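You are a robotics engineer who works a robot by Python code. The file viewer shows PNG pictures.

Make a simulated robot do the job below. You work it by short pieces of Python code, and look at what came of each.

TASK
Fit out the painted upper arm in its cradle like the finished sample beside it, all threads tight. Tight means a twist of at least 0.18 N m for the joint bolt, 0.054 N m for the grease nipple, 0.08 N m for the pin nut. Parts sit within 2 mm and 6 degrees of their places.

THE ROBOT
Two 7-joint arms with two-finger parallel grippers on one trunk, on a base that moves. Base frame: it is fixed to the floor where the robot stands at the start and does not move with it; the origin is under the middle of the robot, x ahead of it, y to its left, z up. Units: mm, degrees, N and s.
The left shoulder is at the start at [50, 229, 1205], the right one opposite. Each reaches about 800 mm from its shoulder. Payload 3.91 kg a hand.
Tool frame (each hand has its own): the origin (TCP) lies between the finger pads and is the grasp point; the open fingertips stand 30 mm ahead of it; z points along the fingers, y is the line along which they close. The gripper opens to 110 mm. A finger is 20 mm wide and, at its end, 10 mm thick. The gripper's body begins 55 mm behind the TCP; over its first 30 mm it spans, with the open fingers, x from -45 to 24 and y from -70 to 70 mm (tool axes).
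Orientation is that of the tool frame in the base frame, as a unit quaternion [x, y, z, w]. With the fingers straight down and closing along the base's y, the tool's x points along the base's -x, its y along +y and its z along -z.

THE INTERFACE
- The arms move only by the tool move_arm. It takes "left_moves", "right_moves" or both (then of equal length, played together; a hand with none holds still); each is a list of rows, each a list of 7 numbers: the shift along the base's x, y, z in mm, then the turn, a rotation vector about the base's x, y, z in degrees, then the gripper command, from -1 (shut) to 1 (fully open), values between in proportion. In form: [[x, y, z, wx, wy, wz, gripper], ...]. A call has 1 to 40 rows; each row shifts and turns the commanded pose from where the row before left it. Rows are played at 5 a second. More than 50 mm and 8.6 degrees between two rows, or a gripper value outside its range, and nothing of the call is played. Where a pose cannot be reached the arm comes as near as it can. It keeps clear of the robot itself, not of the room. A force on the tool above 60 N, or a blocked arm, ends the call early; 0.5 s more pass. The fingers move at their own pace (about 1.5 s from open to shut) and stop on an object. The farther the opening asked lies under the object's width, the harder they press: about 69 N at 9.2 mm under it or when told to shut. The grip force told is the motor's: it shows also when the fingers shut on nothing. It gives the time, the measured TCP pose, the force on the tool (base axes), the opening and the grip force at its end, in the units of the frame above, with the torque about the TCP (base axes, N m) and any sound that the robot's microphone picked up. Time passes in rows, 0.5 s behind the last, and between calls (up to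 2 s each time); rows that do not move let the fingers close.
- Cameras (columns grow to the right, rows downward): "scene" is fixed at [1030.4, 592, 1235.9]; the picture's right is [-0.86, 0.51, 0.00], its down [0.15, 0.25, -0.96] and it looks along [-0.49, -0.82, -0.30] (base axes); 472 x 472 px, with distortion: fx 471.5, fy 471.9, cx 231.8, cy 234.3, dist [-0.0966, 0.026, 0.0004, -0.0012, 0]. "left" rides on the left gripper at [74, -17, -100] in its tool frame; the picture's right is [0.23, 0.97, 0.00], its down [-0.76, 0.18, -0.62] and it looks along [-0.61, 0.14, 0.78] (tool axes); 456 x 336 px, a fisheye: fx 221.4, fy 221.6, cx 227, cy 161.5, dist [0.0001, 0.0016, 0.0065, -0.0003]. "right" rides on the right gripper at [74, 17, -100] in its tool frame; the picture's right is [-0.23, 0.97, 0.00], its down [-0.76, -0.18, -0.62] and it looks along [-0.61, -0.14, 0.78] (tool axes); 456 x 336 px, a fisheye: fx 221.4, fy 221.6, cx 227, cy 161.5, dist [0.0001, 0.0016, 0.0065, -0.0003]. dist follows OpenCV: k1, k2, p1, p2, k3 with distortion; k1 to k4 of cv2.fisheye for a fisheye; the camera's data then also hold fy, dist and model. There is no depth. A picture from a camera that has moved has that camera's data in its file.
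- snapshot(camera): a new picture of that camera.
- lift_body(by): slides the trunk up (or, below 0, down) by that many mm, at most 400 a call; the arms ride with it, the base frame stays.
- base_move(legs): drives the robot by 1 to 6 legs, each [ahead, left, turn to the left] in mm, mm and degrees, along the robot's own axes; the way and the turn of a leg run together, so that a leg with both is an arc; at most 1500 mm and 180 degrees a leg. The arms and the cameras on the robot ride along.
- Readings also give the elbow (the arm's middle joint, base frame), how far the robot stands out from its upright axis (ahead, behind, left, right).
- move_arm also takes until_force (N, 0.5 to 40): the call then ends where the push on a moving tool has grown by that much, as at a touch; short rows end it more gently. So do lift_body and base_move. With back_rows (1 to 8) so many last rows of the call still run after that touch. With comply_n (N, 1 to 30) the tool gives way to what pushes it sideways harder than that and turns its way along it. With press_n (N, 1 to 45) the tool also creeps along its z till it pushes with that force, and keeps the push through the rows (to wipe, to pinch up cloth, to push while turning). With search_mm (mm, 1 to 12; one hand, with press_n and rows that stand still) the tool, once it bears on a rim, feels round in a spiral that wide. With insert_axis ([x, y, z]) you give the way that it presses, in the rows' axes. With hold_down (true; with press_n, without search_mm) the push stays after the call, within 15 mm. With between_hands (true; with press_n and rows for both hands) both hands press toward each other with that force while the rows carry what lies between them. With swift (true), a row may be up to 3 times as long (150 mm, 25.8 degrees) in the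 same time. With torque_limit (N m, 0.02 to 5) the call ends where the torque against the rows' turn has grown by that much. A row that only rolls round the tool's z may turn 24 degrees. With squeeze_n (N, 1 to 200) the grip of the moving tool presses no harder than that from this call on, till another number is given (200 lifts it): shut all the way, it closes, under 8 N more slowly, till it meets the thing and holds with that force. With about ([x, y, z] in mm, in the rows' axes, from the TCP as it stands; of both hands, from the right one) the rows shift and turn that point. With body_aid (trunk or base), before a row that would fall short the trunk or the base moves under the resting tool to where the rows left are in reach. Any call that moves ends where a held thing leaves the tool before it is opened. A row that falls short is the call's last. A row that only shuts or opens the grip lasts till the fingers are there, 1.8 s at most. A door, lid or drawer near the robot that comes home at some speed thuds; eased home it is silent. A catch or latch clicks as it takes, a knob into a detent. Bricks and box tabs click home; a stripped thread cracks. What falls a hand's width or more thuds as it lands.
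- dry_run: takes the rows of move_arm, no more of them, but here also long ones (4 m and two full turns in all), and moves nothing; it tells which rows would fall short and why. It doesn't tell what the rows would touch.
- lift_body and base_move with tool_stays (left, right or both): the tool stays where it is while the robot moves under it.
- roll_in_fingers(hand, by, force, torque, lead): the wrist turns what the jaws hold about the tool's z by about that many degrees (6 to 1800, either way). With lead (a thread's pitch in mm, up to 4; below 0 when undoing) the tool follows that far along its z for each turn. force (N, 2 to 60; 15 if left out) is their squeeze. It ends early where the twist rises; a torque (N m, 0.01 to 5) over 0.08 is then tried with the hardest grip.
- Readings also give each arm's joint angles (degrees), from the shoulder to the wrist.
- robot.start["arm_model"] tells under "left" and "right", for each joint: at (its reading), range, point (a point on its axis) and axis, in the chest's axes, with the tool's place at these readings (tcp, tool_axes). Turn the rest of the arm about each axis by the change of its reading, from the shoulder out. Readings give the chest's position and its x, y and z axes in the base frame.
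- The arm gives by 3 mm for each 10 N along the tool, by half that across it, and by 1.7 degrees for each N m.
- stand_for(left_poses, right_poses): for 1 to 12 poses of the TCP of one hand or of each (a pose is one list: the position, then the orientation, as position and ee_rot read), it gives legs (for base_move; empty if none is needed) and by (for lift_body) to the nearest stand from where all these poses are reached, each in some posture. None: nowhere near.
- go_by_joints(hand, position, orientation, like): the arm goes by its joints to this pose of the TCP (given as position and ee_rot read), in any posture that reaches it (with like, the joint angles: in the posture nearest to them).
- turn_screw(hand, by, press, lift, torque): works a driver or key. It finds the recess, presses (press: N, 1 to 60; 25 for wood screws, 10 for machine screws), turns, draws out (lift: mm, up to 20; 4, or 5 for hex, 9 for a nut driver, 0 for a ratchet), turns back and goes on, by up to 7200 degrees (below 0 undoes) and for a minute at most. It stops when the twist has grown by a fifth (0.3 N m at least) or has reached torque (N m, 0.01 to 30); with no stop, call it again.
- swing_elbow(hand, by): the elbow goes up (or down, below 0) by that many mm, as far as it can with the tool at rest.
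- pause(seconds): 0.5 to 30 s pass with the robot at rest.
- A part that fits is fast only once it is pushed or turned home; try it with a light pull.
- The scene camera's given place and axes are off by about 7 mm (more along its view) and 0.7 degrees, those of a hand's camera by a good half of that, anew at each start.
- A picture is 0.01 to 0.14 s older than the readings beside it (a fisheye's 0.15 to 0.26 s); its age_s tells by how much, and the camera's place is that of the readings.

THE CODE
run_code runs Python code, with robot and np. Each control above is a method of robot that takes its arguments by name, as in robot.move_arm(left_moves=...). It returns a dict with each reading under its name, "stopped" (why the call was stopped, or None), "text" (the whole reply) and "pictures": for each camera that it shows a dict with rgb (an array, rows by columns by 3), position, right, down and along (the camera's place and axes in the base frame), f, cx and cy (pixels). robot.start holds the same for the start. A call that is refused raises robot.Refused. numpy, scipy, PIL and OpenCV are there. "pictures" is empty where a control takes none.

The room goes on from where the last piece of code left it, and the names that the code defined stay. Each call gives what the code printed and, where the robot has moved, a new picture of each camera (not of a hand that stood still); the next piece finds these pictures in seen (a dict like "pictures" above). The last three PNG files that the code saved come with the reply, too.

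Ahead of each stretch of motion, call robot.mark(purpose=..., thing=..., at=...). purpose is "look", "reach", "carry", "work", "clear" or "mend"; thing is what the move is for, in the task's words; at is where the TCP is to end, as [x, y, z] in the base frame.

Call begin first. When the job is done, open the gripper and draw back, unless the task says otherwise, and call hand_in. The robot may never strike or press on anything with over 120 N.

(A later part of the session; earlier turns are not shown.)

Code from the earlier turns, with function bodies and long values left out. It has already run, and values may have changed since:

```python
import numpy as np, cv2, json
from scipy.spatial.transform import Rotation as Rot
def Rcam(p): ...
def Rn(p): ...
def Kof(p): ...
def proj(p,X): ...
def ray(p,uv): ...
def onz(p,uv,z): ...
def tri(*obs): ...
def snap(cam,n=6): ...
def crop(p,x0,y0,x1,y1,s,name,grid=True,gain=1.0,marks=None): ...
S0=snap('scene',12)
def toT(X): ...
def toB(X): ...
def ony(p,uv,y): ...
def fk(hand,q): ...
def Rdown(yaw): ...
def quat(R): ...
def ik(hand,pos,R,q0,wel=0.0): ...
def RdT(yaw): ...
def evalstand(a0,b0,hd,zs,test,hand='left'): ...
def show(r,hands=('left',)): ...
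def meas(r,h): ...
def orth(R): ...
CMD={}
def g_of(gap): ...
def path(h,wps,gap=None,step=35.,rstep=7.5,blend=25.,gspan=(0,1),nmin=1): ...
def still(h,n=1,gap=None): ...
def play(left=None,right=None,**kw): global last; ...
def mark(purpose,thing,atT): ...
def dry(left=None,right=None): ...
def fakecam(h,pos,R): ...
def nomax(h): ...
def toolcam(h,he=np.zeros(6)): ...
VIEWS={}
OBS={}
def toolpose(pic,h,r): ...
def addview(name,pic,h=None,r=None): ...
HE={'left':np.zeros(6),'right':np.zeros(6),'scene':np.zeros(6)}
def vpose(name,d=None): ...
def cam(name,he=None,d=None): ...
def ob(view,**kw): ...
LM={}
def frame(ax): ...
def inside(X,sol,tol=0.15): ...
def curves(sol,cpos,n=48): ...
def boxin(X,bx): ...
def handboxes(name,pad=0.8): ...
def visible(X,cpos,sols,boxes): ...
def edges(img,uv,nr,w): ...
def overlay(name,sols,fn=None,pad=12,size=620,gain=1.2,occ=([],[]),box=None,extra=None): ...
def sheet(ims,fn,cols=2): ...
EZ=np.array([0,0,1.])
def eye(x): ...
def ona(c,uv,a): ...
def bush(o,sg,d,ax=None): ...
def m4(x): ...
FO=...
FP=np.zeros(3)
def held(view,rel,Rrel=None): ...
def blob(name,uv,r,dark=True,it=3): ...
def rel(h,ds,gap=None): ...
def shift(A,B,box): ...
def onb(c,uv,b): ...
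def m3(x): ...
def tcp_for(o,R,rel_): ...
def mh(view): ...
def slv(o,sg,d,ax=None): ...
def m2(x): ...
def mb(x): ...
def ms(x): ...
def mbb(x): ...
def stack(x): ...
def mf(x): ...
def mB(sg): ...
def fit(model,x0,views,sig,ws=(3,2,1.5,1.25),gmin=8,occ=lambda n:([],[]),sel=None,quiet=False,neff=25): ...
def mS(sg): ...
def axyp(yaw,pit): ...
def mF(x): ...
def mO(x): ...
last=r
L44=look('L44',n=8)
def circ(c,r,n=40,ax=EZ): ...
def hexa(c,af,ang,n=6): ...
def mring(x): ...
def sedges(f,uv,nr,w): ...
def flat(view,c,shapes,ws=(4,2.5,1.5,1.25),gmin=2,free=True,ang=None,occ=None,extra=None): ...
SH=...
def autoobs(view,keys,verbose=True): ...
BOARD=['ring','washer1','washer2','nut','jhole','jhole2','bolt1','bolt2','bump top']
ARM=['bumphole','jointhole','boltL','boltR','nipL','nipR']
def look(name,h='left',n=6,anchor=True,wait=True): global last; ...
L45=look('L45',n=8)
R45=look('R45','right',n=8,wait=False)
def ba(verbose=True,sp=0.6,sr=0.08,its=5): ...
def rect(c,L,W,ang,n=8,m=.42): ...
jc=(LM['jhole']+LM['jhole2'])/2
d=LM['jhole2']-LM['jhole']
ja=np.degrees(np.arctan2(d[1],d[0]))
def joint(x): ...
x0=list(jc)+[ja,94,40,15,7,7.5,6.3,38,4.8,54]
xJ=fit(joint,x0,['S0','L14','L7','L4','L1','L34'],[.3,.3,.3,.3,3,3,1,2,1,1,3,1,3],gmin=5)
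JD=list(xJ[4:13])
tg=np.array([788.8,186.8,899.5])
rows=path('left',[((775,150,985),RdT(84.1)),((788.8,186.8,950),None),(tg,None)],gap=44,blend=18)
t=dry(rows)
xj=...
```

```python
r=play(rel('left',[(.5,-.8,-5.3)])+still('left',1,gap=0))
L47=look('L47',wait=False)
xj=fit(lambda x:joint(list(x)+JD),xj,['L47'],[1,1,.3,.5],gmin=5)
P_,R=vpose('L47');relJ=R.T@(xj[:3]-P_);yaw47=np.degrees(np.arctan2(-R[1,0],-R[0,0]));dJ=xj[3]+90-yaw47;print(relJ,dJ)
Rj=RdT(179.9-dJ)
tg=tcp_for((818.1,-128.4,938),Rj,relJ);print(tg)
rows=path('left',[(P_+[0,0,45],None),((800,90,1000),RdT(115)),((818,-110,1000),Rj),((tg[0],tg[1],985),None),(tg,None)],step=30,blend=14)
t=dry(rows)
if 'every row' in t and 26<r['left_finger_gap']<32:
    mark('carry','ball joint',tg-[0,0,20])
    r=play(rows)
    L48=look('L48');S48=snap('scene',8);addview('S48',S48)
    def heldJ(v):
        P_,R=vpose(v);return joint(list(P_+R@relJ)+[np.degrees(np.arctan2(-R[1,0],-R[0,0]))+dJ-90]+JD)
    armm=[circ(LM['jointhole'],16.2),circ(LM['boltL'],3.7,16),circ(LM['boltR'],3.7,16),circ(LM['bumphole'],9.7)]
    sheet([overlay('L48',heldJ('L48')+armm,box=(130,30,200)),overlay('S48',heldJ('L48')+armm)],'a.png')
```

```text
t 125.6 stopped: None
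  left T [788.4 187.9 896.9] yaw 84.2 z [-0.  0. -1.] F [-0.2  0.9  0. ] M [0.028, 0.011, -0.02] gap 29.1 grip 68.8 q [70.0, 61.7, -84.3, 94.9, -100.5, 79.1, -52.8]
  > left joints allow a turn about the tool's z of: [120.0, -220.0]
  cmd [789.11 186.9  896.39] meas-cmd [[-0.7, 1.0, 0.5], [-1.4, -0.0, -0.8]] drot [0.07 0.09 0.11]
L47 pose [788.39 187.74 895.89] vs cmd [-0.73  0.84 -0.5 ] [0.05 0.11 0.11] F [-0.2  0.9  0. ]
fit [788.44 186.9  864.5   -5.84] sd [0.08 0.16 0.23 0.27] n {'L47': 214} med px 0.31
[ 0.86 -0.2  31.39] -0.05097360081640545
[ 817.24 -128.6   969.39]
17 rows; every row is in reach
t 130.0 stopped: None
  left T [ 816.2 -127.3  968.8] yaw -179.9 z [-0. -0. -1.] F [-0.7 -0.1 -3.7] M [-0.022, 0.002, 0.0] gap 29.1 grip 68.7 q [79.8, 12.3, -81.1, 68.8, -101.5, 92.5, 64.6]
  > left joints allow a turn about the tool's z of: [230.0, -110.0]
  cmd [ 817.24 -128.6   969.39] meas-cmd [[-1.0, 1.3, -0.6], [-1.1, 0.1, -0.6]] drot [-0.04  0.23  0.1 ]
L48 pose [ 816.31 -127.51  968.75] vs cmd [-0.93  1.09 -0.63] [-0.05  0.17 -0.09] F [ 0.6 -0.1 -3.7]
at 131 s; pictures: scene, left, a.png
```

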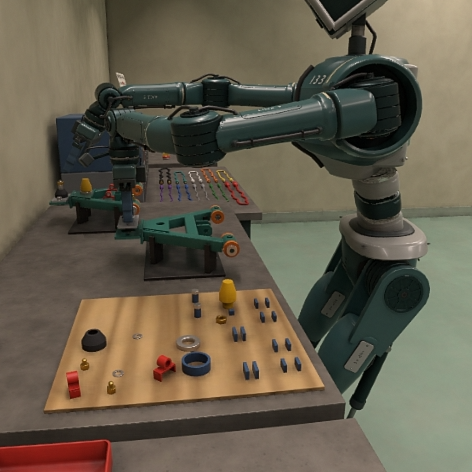

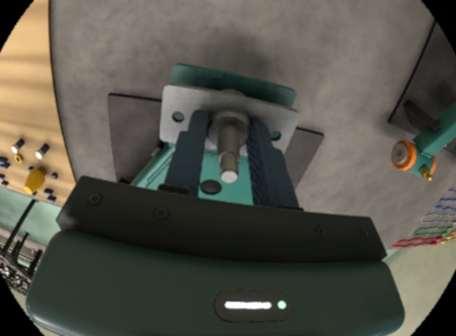

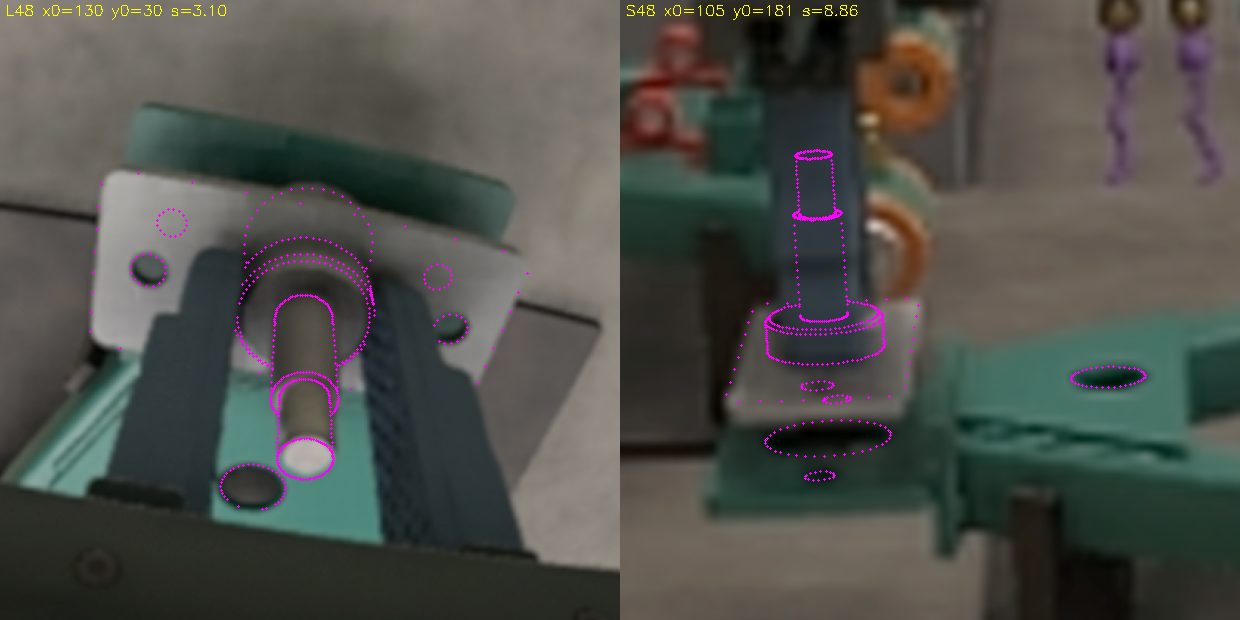

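```python
def mP(x):
    c=np.array([x[0],x[1],913.0]);r_=rect(c,x[3],x[4],90+x[2],n=12,m=.44)
    keep=(r_['P']-c)[:,0]>-18
    return [dict(P=r_['P'][keep],T=r_['T'][keep])]
xP=fit(mP,[818.1,-128.4,-.1,100,56],['L45','L44','L43','L1'],[.02,.5,.5,4,4],gmin=5,ws=(4,3,2,1.25))
P_,R=vpose('L48');jb=(P_+R@(relJ+[0,0,2.5]),R,np.array([23.5,48.5,3]))
xp=fit(mP,xP,['L48'],[2,2,1,.01,.01],gmin=5,occ=lambda n:([],[jb]))
s=flat('L48',LM['bumphole'],SH['bumphole'],occ=[heldJ('L48')[3]]);print('bumphole offset',s['X']-LM['bumphole'],s['err'],s['frac'])
xj=fit(lambda x:joint(list(x)+JD),list(P_+R@relJ)+[89.9],['L48'],[1,1,.2,.5],gmin=5)
sheet([overlay('L45',mP(xP)),overlay('L48',mP(xp)+joint(list(xj)+JD),box=(150,45,160))],'a.png')
```

```text
fit [ 818.1  -128.34   -0.32   96.03   56.51] sd [0.02 0.07 0.17 0.14 0.21] n {'L45': 32, 'L44': 32, 'L43': 22, 'L1': 32} med px 0.14
fit [ 819.76 -127.84   -0.4    96.03   56.51] sd [0.09 0.17 0.16 0.01 0.01] n {'L48': 17} med px 0.10
bumphole offset [0.25 0.54 0.  ] 0.12494992571219263 0.75
fit [ 817.32 -127.81  937.39   89.92] sd [0.14 0.07 0.17 0.25] n {'L48': 175} med px 0.28
at 131 s; pictures: a.png
```

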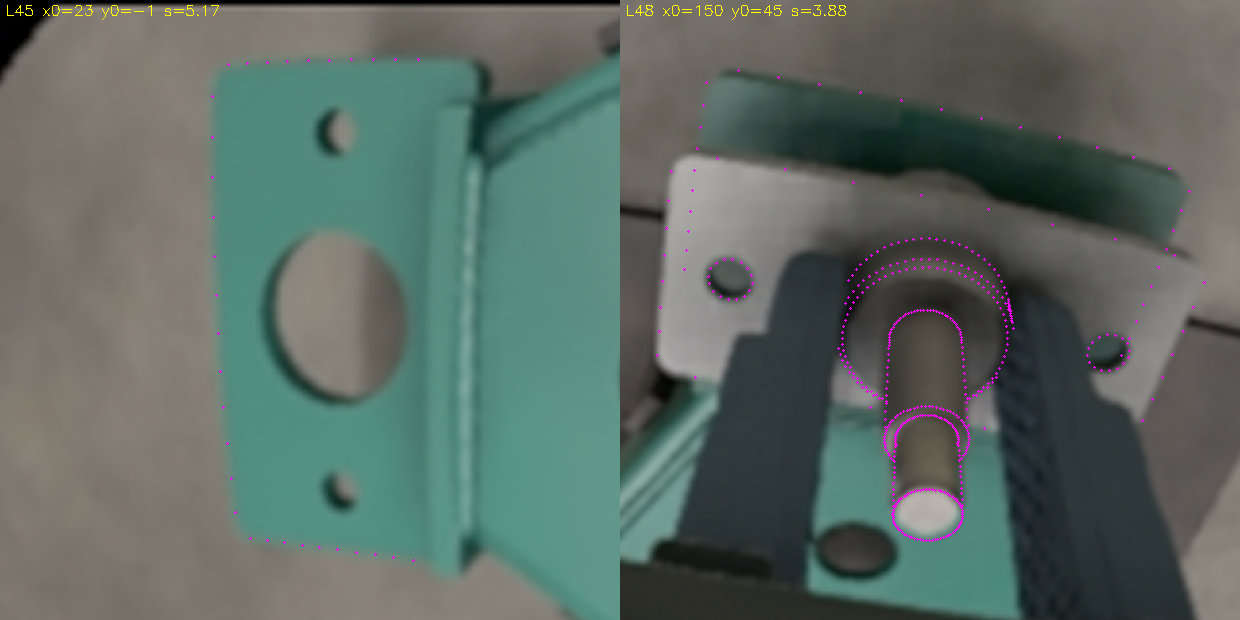

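```python
mark('carry','ball joint',(817.4,-127.5,949.4))
r=play(rel('left',[(1.1,0,-2,0,0,-.25),(0,0,-2.5),(0,0,-3)]+[(0,0,-4)]*2+[(0,0,-2)]*5),until_force=10)
L49=look('L49',anchor=False)
crop(L49,145,60,315,180,7,'a.png',gain=1.3)
```

```text
t 133.2 stopped: stopped in row 10 (left hand): the force on the tool changed by as much as was asked; the commanded pose now lies on the row's line, as far along as the tool got
  left T [ 818.2 -128.4  948.7] yaw 179.8 z [-0.  0. -1.] F [-0.6  3.4 -2.1] M [0.021, -0.024, -0.02] gap 29.1 grip 69.2 q [78.2, 11.6, -82.1, 67.2, -102.6, 90.6, 63.9]
  > left joints allow a turn about the tool's z of: [230.0, -110.0]
  > stopped in row 10 (left hand): the force on the tool changed by as much as was asked; the commanded pose now lies on the row's line, as far along as the tool got
  cmd [ 817.41 -127.51  943.25] meas-cmd [[0.7, -0.9, 5.4], [0.1, -2.2, 5.6]] drot [0.09 0.13 0.13]
  re-anchored [ 817.83 -129.04  948.8 ]
L49 pose [ 818.18 -128.93  949.08] vs cmd [0.35 0.11 0.28] [-0.01  0.19  0.16] F [-0.5  3.3 -1.6]
at 134 s; pictures: scene, left, a.png
```

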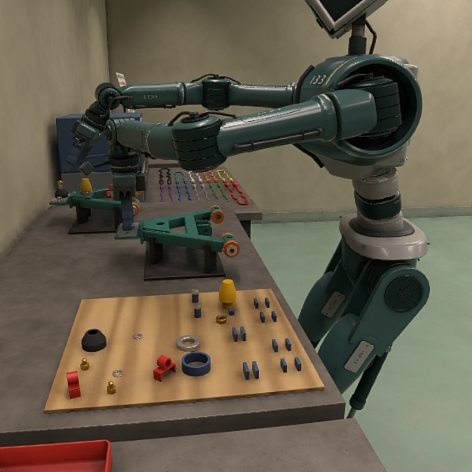

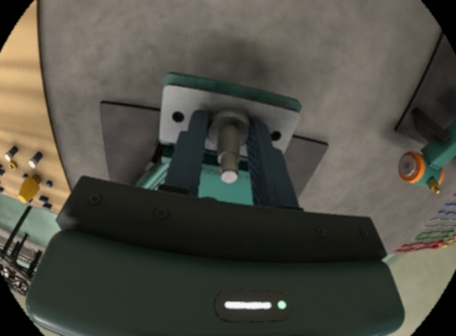

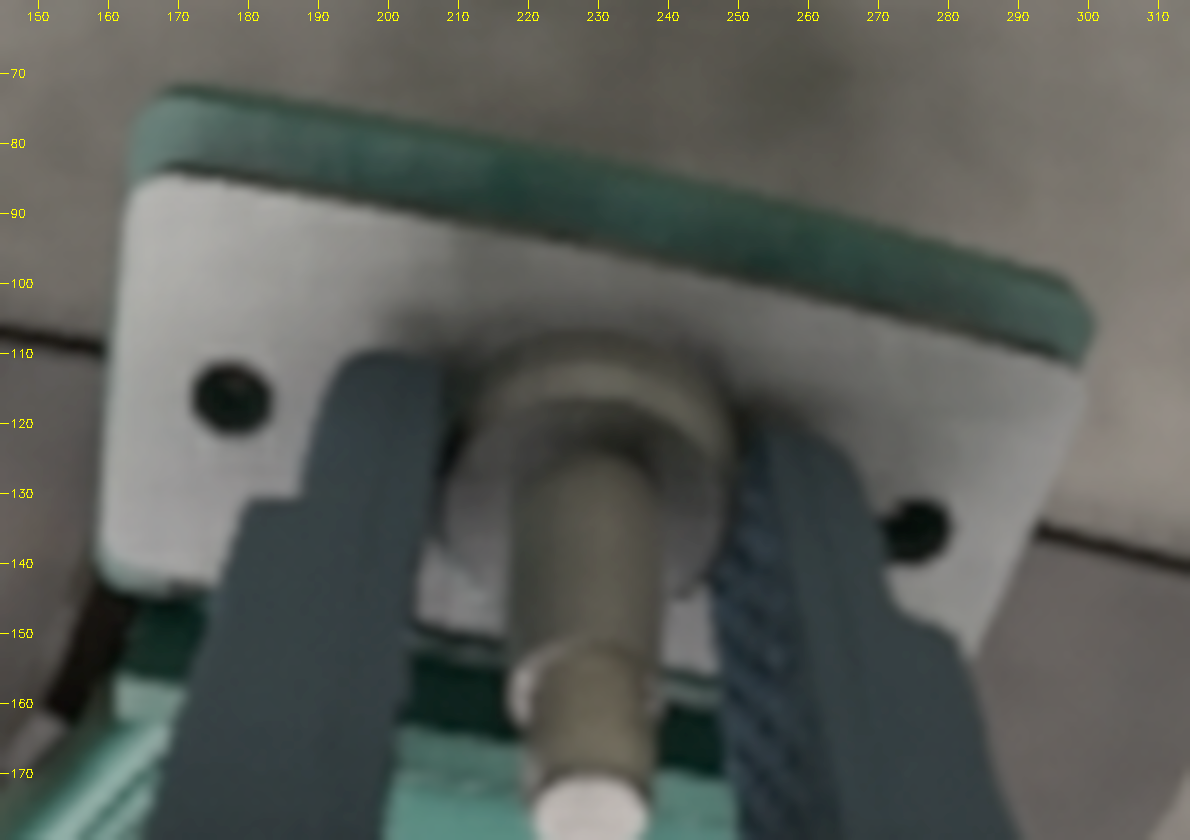

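```python
P_,R=vpose('L49');jc=P_+R@relJ;print(jc)
xj=fit(lambda x:joint(list(x)+JD),list(jc)+[89.9],['L49'],[1,1,.2,.5],gmin=5)
def mP2(x):
    c=np.array([x[0],x[1],jc[2]-5.0]);r_=rect(c,96.0,56.5,90+x[2],n=24,m=.45);P=r_['P'].copy();d=P-c
    far=d[:,0]>27.5;P[far,2]-=4.0
    keep=far|(d[:,0]>24)
    return [dict(P=P[keep],T=r_['T'][keep])]
xp=fit(mP2,[818.5,-128.4,-.3],['L49'],[2,2,1],gmin=4)
C=cam('L49')
for nm_,uv,z in [('green L',(163.2,80.5),jc[2]-5),('green L2',(158.5,137),jc[2]-5),('plate L',(162.4,92),jc[2]),('plate L2',(159.3,134),jc[2]),('green R',(300.8,106.5),jc[2]-5),('plate R',(299,116.5),jc[2]),('plate R2',(286,146),jc[2])]: print(nm_,onz(C,uv,z))
for sg in (1,-1):
    s=flat('L49',xj[:3]+[0,35*sg,0],[('c',4.1,'dark')]);print(s['X'],s['size'],s['frac'])
overlay('L49',mP2(xp)+joint(list(xj)+JD),'a.png',size=1100,box=(150,55,160),gain=1.5)
```

```text
[ 818.94 -128.74  917.69]
fit [ 819.07 -128.93  917.68   89.81] sd [0.13 0.08 0.17 0.22] n {'L49': 182} med px 0.28
fit [ 819.15 -127.8    -0.42] sd [0.05 0.24 0.11] n {'L49': 25} med px 0.07
green L [841.71 -80.57 912.69]
green L2 [796.26 -80.17 912.69]
plate L [835.57 -81.89 917.69]
plate L2 [802.54 -81.8  917.69]
green R [ 843.85 -175.9   912.69]
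plate R [ 838.11 -175.25  917.69]
plate R2 [ 812.28 -175.24  917.69]
[819.23 -93.93 917.68] [np.float64(4.08)] 1.0
[ 818.98 -164.01  917.68] [np.float64(3.96)] 0.85
at 134 s; pictures: a.png
```

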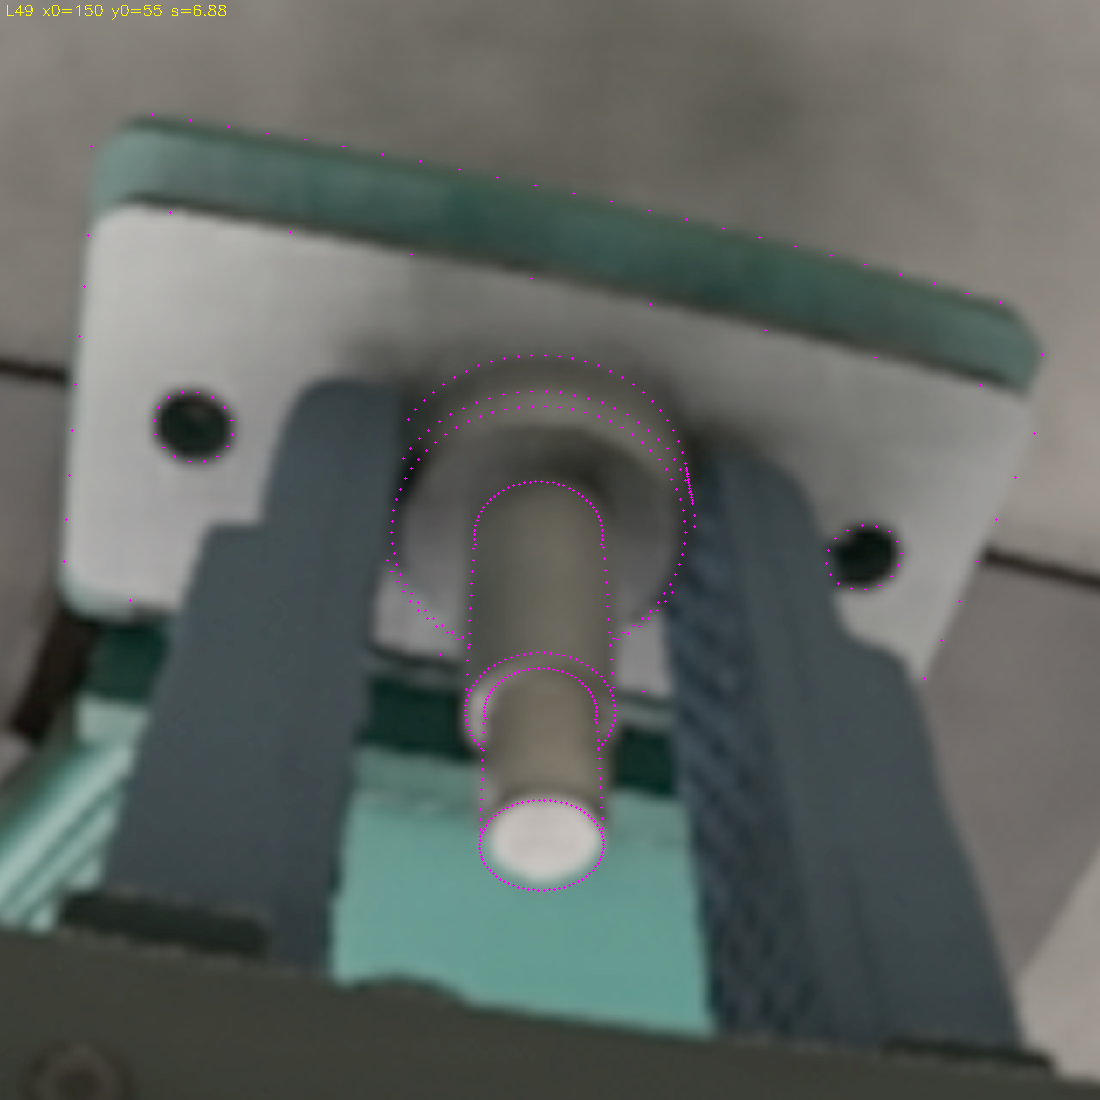

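```python
mark('work','ball joint',(818.2,-127.9,949))
r=play(rel('left',[(0,1.2,0)]))
L50=look('L50',anchor=False)
C=cam('L50');P_,R=vpose('L50');jc=P_+R@relJ
xj=fit(lambda x:joint(list(x)+JD),list(jc)+[89.9],['L50'],[1,1,.2,.5],gmin=5)
xp=fit(mP2,[819,-128,-.3],['L50'],[2,2,1],gmin=4)
print('arm plate moved in picture by',shift(L49,L50,(158,66,200,82)),'joint',shift(L49,L50,(168,106,188,126)))
crop(L50,145,60,315,180,7,'a.png',gain=1.3)
```

```text
t 133.9 stopped: None
  left T [ 818.1 -128.3  948.7] yaw 179.8 z [-0.  0. -1.] F [-1.5  2.5  1. ] M [-0.015, -0.017, 0.0] gap 29.1 grip 68.5 q [78.2, 11.6, -82.1, 67.2, -102.6, 90.6, 63.9]
  > left joints allow a turn about the tool's z of: [230.0, -110.0]
  cmd [ 817.83 -127.84  948.8 ] meas-cmd [[0.3, -0.4, -0.1], [-0.4, -1.8, 0.3]] drot [0.09 0.13 0.13]
L50 pose [ 818.34 -128.7   949.02] vs cmd [ 0.51 -0.86  0.22] [-0.08  0.11  0.19] F [-0.9  2.3 -0.6]
fit [ 819.27 -128.77  917.65   89.82] sd [0.13 0.08 0.17 0.22] n {'L50': 183} med px 0.24
fit [ 819.31 -127.68   -0.4 ] sd [0.05 0.24 0.1 ] n {'L50': 25} med px 0.08
arm plate moved in picture by [0.1 0.1] joint [0.03 0.02]
at 134 s; pictures: scene, a.png
```

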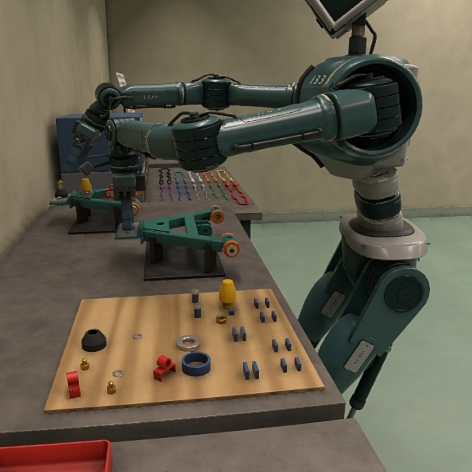

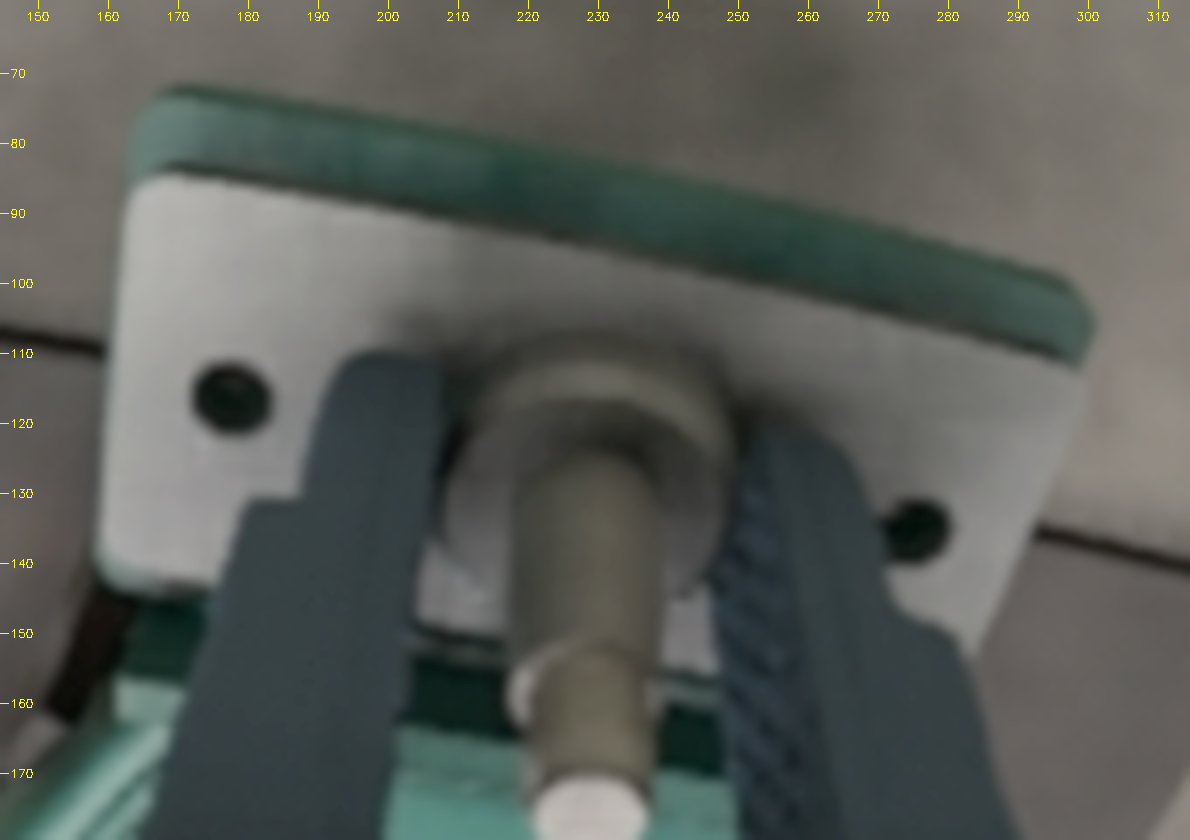

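```python
r=play(rel('left',[(0,1.6,0)]))
L51=look('L51',anchor=False)
C=cam('L51');P_,R=vpose('L51');jc=P_+R@relJ
xj=fit(lambda x:joint(list(x)+JD),list(jc)+[89.9],['L51'],[1,1,.2,.5],gmin=5)
xp=fit(mP2,[819,-128,-.3],['L51'],[2,2,1],gmin=4)
print('arm plate moved in picture by',shift(L49,L51,(158,66,200,82)),'joint',shift(L49,L51,(168,106,188,126)))
crop(L51,145,60,315,180,7,'a.png',gain=1.3)
```

```text
t 134.9 stopped: None
  left T [ 818.1 -128.3  948.6] yaw 179.8 z [-0. -0. -1.] F [-0.3 -0.2 -0.3] M [0.063, -0.05, 0.03] gap 29.1 grip 69.5 q [78.2, 11.8, -82.1, 67.4, -102.6, 90.5, 63.9]
  > left joints allow a turn about the tool's z of: [230.0, -110.0]
  cmd [ 817.83 -126.24  948.8 ] meas-cmd [[0.3, -2.0, -0.2], [-0.2, -3.1, 0.3]] drot [-0.02  0.11  0.13]
L51 pose [ 818.36 -127.94  948.7 ] vs cmd [ 0.53 -1.7  -0.09] [-0.04  0.12  0.16] F [-1.2 -0.3 -0.4]
fit [ 819.28 -127.96  917.32   89.8 ] sd [0.13 0.08 0.17 0.23] n {'L51': 193} med px 0.27
fit [ 819.28 -127.17   -0.31] sd [0.05 0.24 0.1 ] n {'L51': 25} med px 0.08
arm plate moved in picture by [0.08 0.17] joint [0.05 0.02]
at 135 s; pictures: scene, a.png
```

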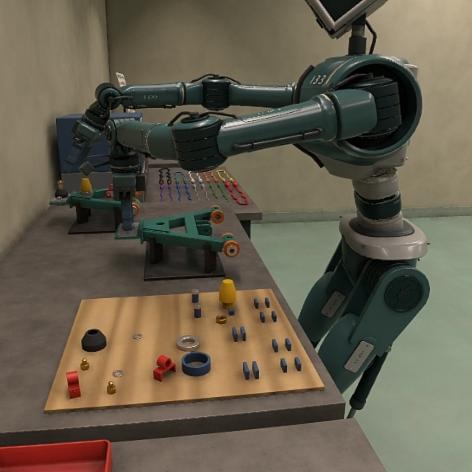

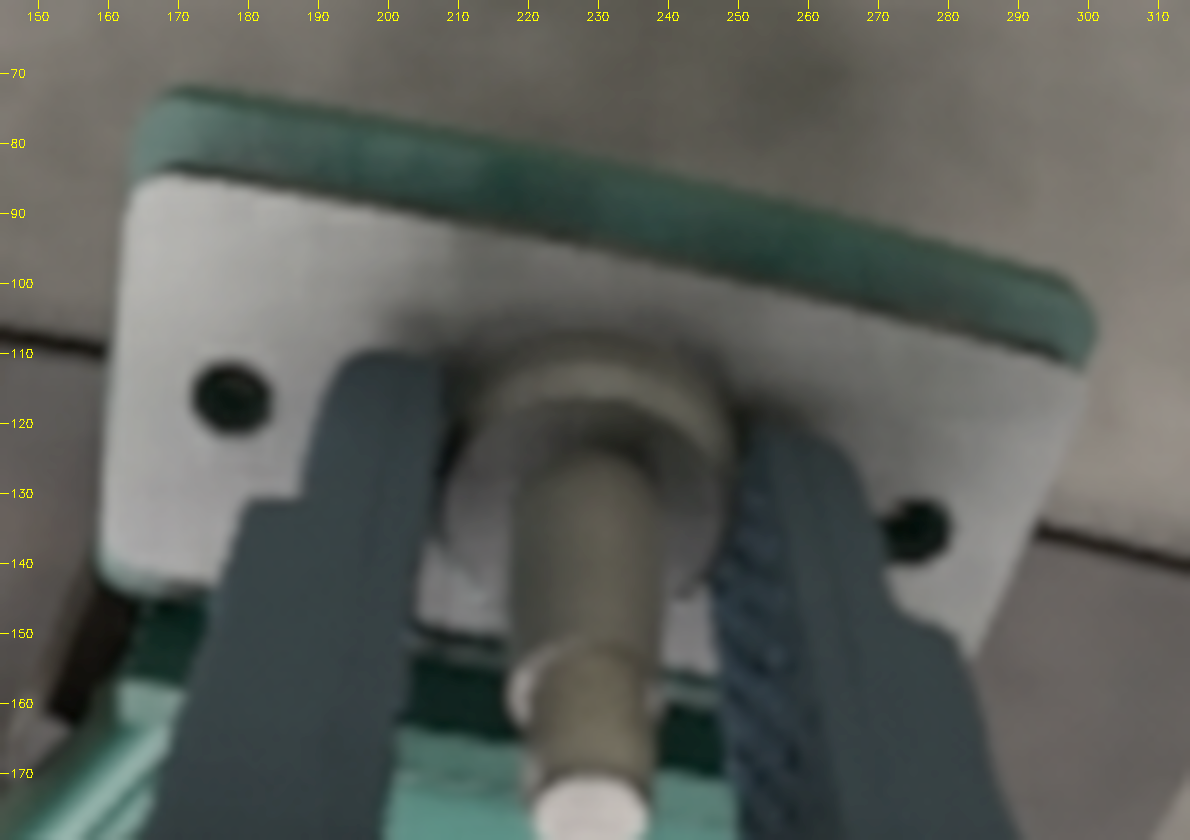

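```python
for nm_,a,b in [('nip1',(84.0,360.0),(14.5,165.0)),('nip2',(110.5,382.5),(55.3,207.0))]: print(nm_,tri((cam('S0'),np.array(a)),(cam('L33'),np.array(b))))
print('flange',[onz(cam('L45'),uv,z).round(1) for uv,z in [((106.5,58),913),((110.5,58),927),((113.5,58),927)]])
crop(S0,60,350,130,402,16,'a.png',gain=1.2)
crop(VIEWS['L37']['pic'],0,15,130,165,8,'b.png',gain=1.1)
crop(VIEWS['L12']['pic'],0,0,110,100,10,'c.png',gain=1.1)
```

```text
nip1 (array([858.3, 332.9, 859.8]), [[-0.1, -0.1], [0.2, -0.0]])
nip2 (array([815. , 393.8, 860. ]), [[0.1, 0.1], [-0.2, 0.0]])
flange [array([ 796.5, -132. ,  913. ]), array([ 785.2, -136.3,  927. ]), array([ 782.3, -136.5,  927. ])]
at 135 s; pictures: a.png, b.png, c.png
```

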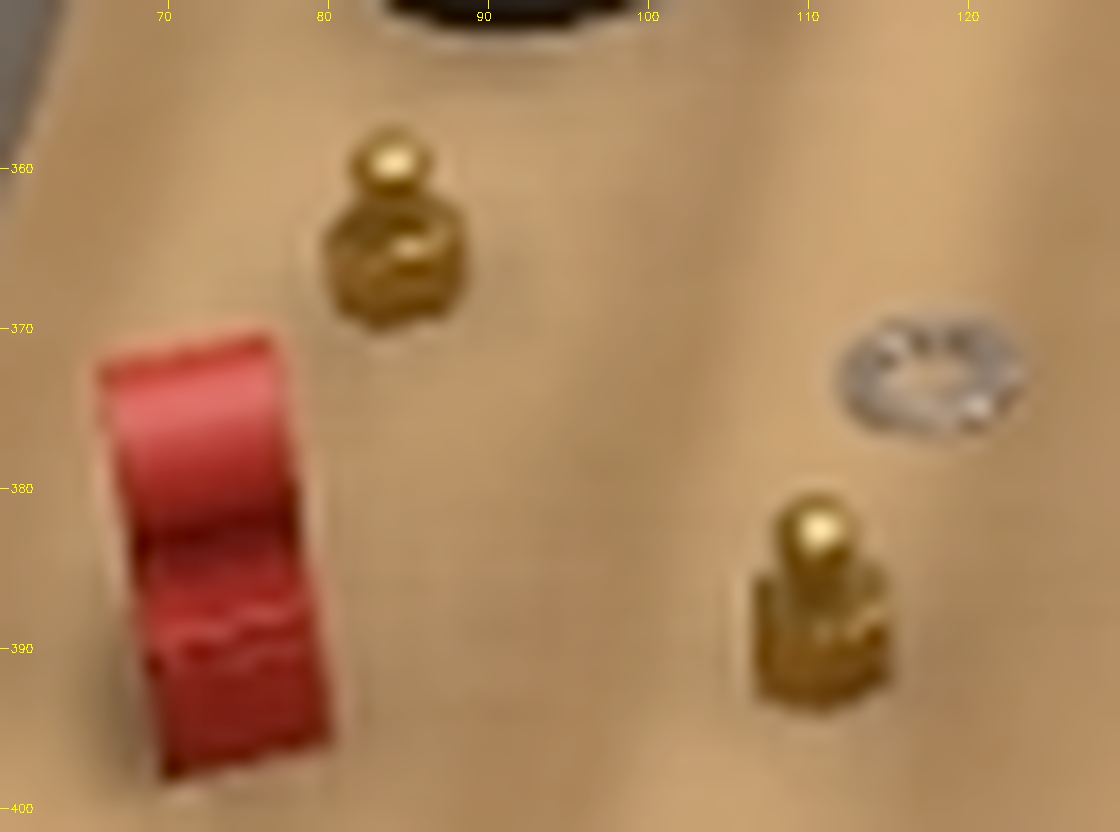

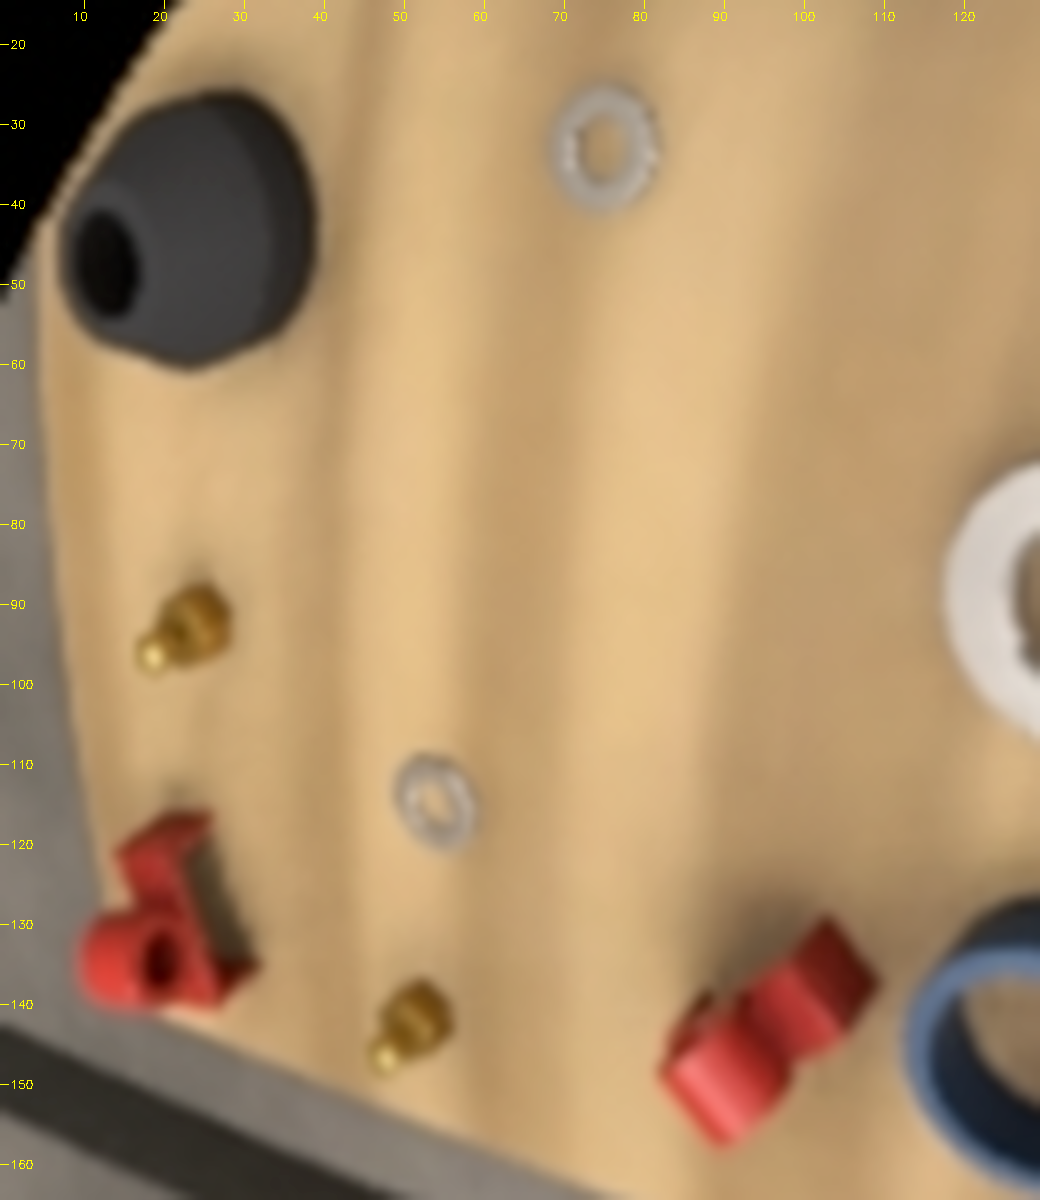

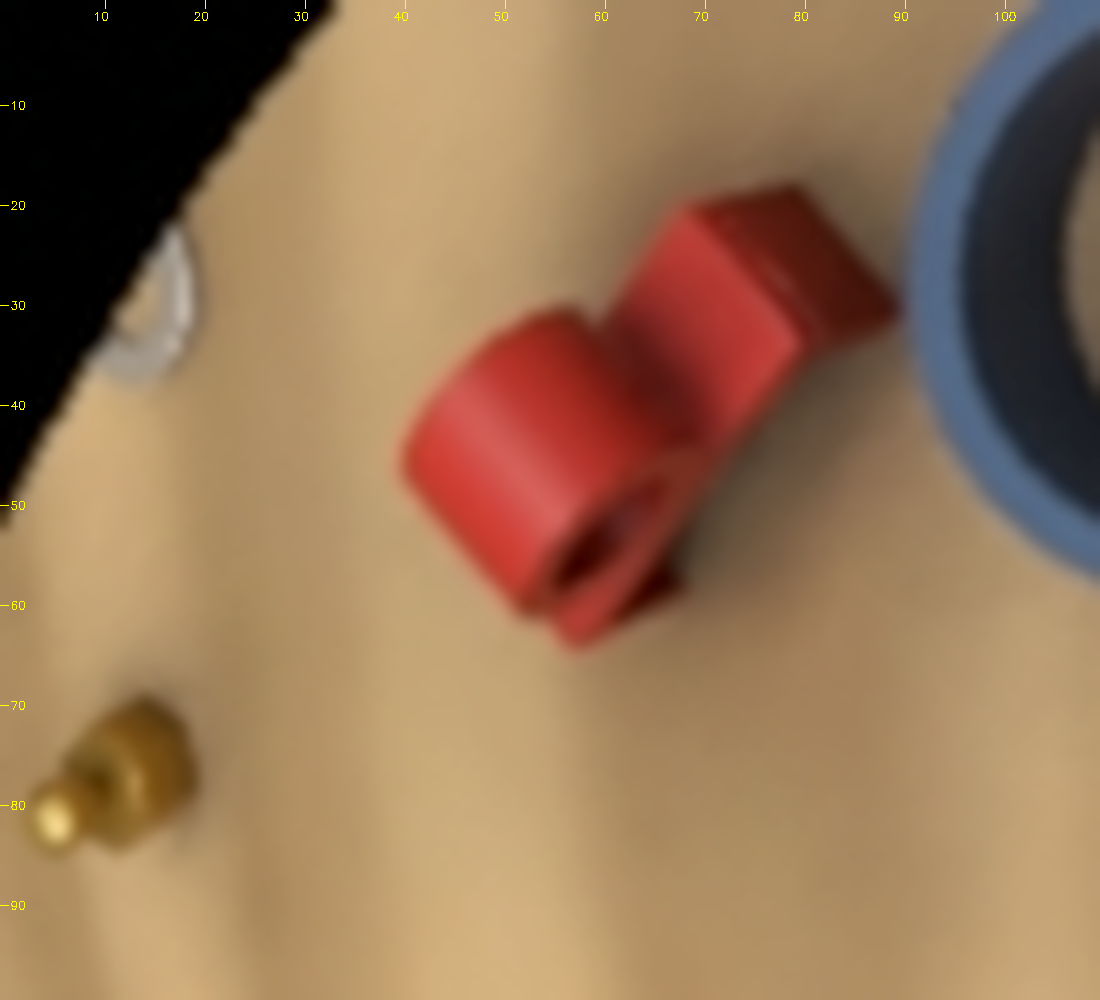

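```python
crop(S0,120,170,150,220,24,'a.png',gain=1.5)
crop(R45,0,0,210,140,6,'b.png',gain=1.3)
crop(S0,45,170,100,210,22,'c.png',gain=1.5)
```

```text
at 135 s; pictures: a.png, b.png, c.png
```

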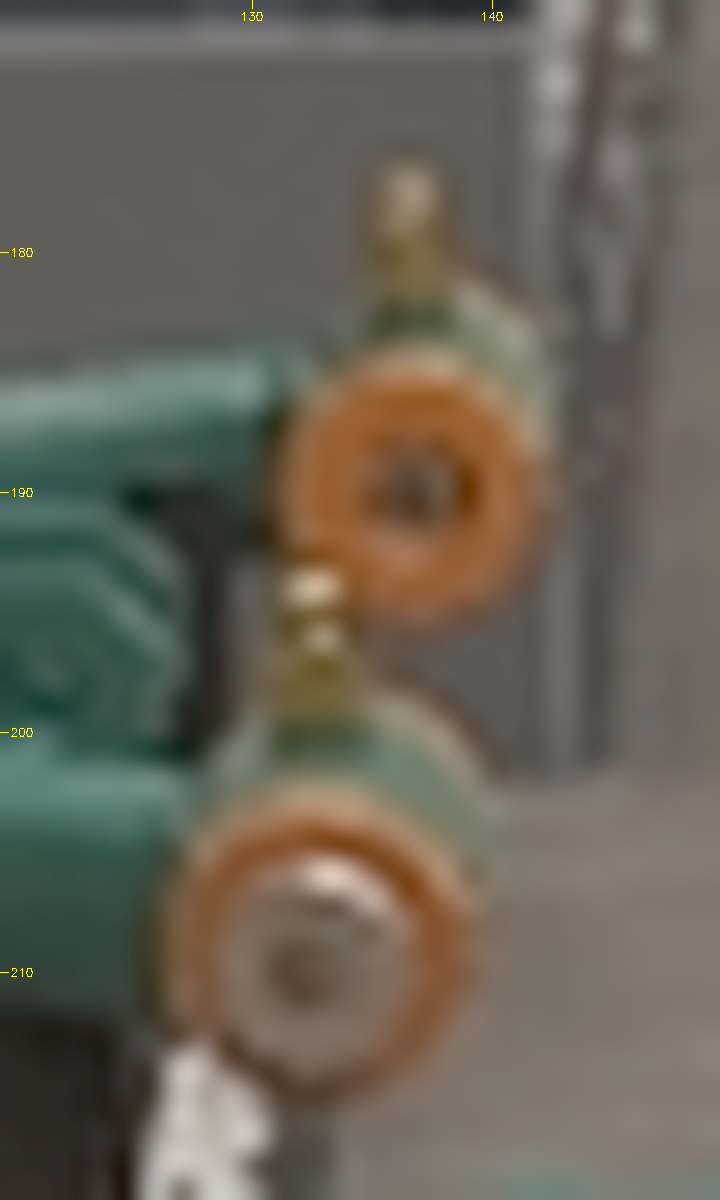

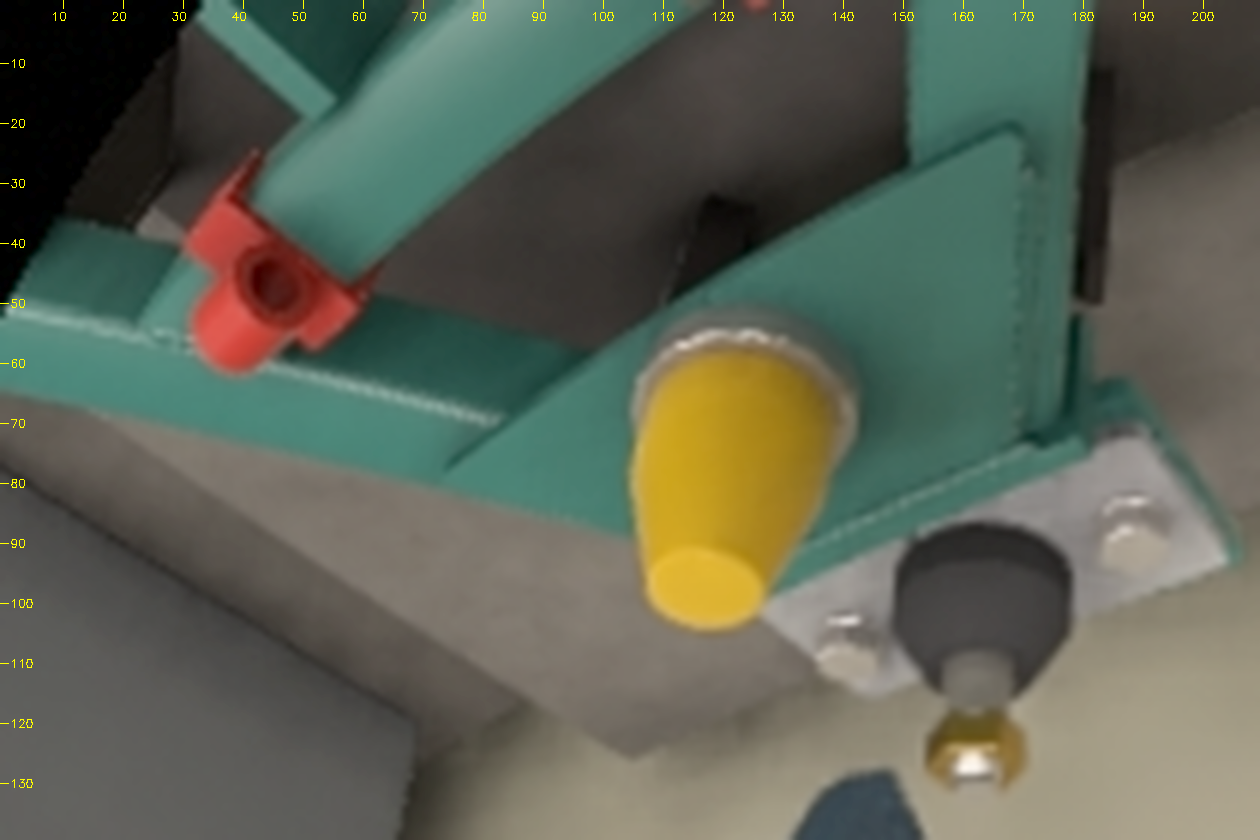

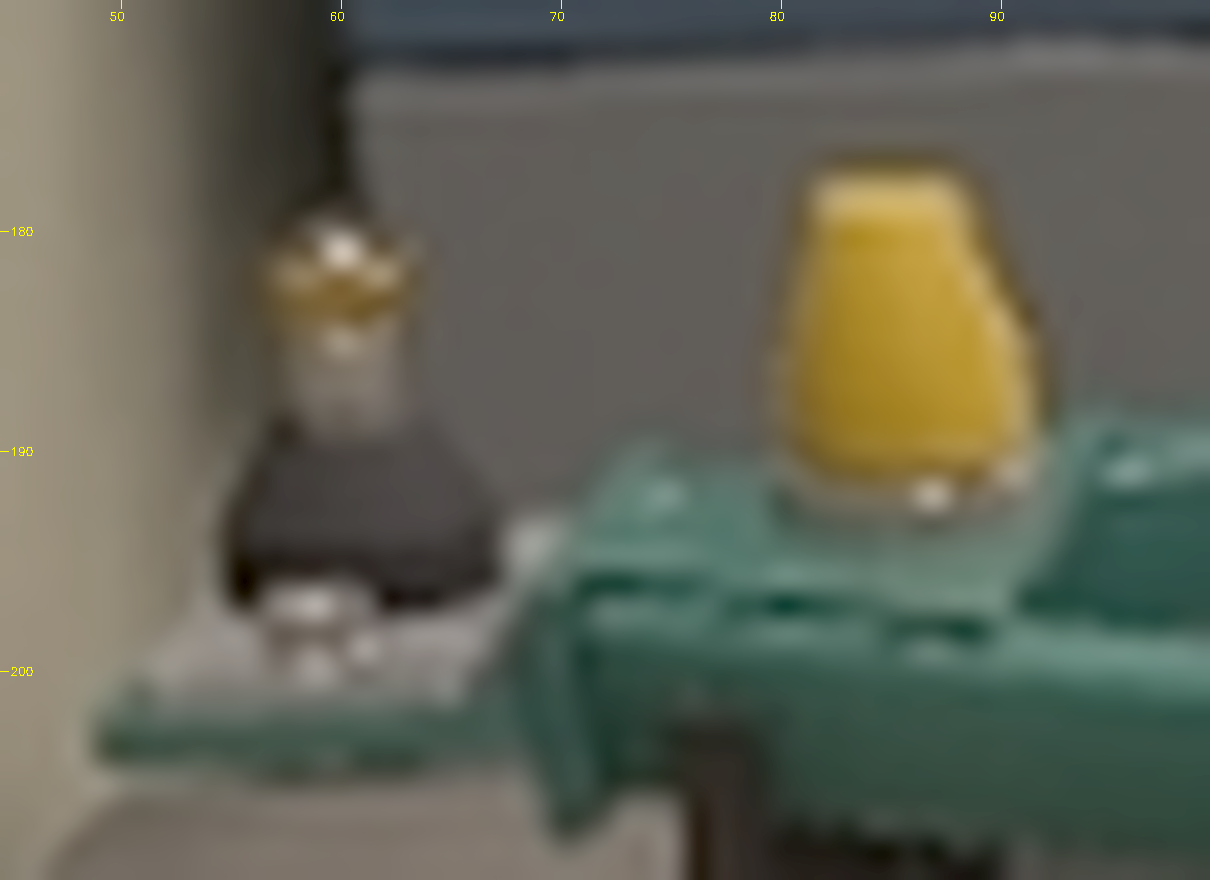

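```python
mark('clear','ball joint',(818,-128,1012))
r=play(still('left',1,gap=38))
L52=look('L52',wait=False)
p0=CMD['left'][0]
tg=np.array([858.3,332.9,896])
rows=path('left',[(p0+[0,0,70],RdT(180)),((850,290,975),None),((tg[0],tg[1],935),None),(tg,None)],gap=22,gspan=(.3,.7),blend=12)
t=dry(rows)
if 'every row' in t:
    mark('reach','grease nipple',tg-[0,0,19])
    r=play(rows)
    L53=look('L53',n=10)
    crop(L53,200,75,260,135,16,'a.png',gain=1.2,marks=proj(cam('L53'),[[858.3,332.9,859.8],[858.3,332.9,845.7]]))
    crop(L53,100,20,340,215,5,'b.png',gain=1.1)
```

```text
t 135.9 stopped: None
  left T [ 818.1 -126.6  947. ] yaw 179.8 z [ 0.  0. -1.] F [ 0.3  0.2 -0.1] M [-0.008, 0.019, 0.0] gap 38.0 grip 0.0 q [78.1, 12.0, -82.2, 67.5, -102.7, 90.4, 63.8]
  > left joints allow a turn about the tool's z of: [230.0, -110.0]
  cmd [ 817.83 -126.24  948.8 ] meas-cmd [[0.2, -0.3, -1.8], [0.3, -1.2, -1.1]] drot [-0.   -0.    0.13]
L52 pose [ 818.41 -126.92  947.66] vs cmd [ 0.58 -0.68 -1.13] [-0.02  0.04  0.19] F [ 0.3  0.2 -0.1]
19 rows; every row is in reach
t 140.1 stopped: None
  left T [855.8 331.8 897.2] yaw 179.8 z [-0.01  0.   -1.  ] F [-0.3 -0.   0.3] M [-0.028, -0.011, -0.02] gap 22.1 grip 0.1 q [67.8, 60.5, -76.4, 62.9, -97.0, 80.3, 10.9]
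  > left joints allow a turn about the tool's z of: [180.0, -160.0]
  cmd [858.3 332.9 896. ] meas-cmd [[-2.5, -1.1, 1.2], [-3.2, -0.5, 0.2]] drot [ 0.14  0.49 -0.17]
L53 pose [855.93 331.73 897.35] vs cmd [-2.37 -1.17  1.35] [ 0.12  0.41 -0.16] F [ 0.2 -0.4 -0.2]
at 141 s; pictures: scene, left, a.png, b.png
```

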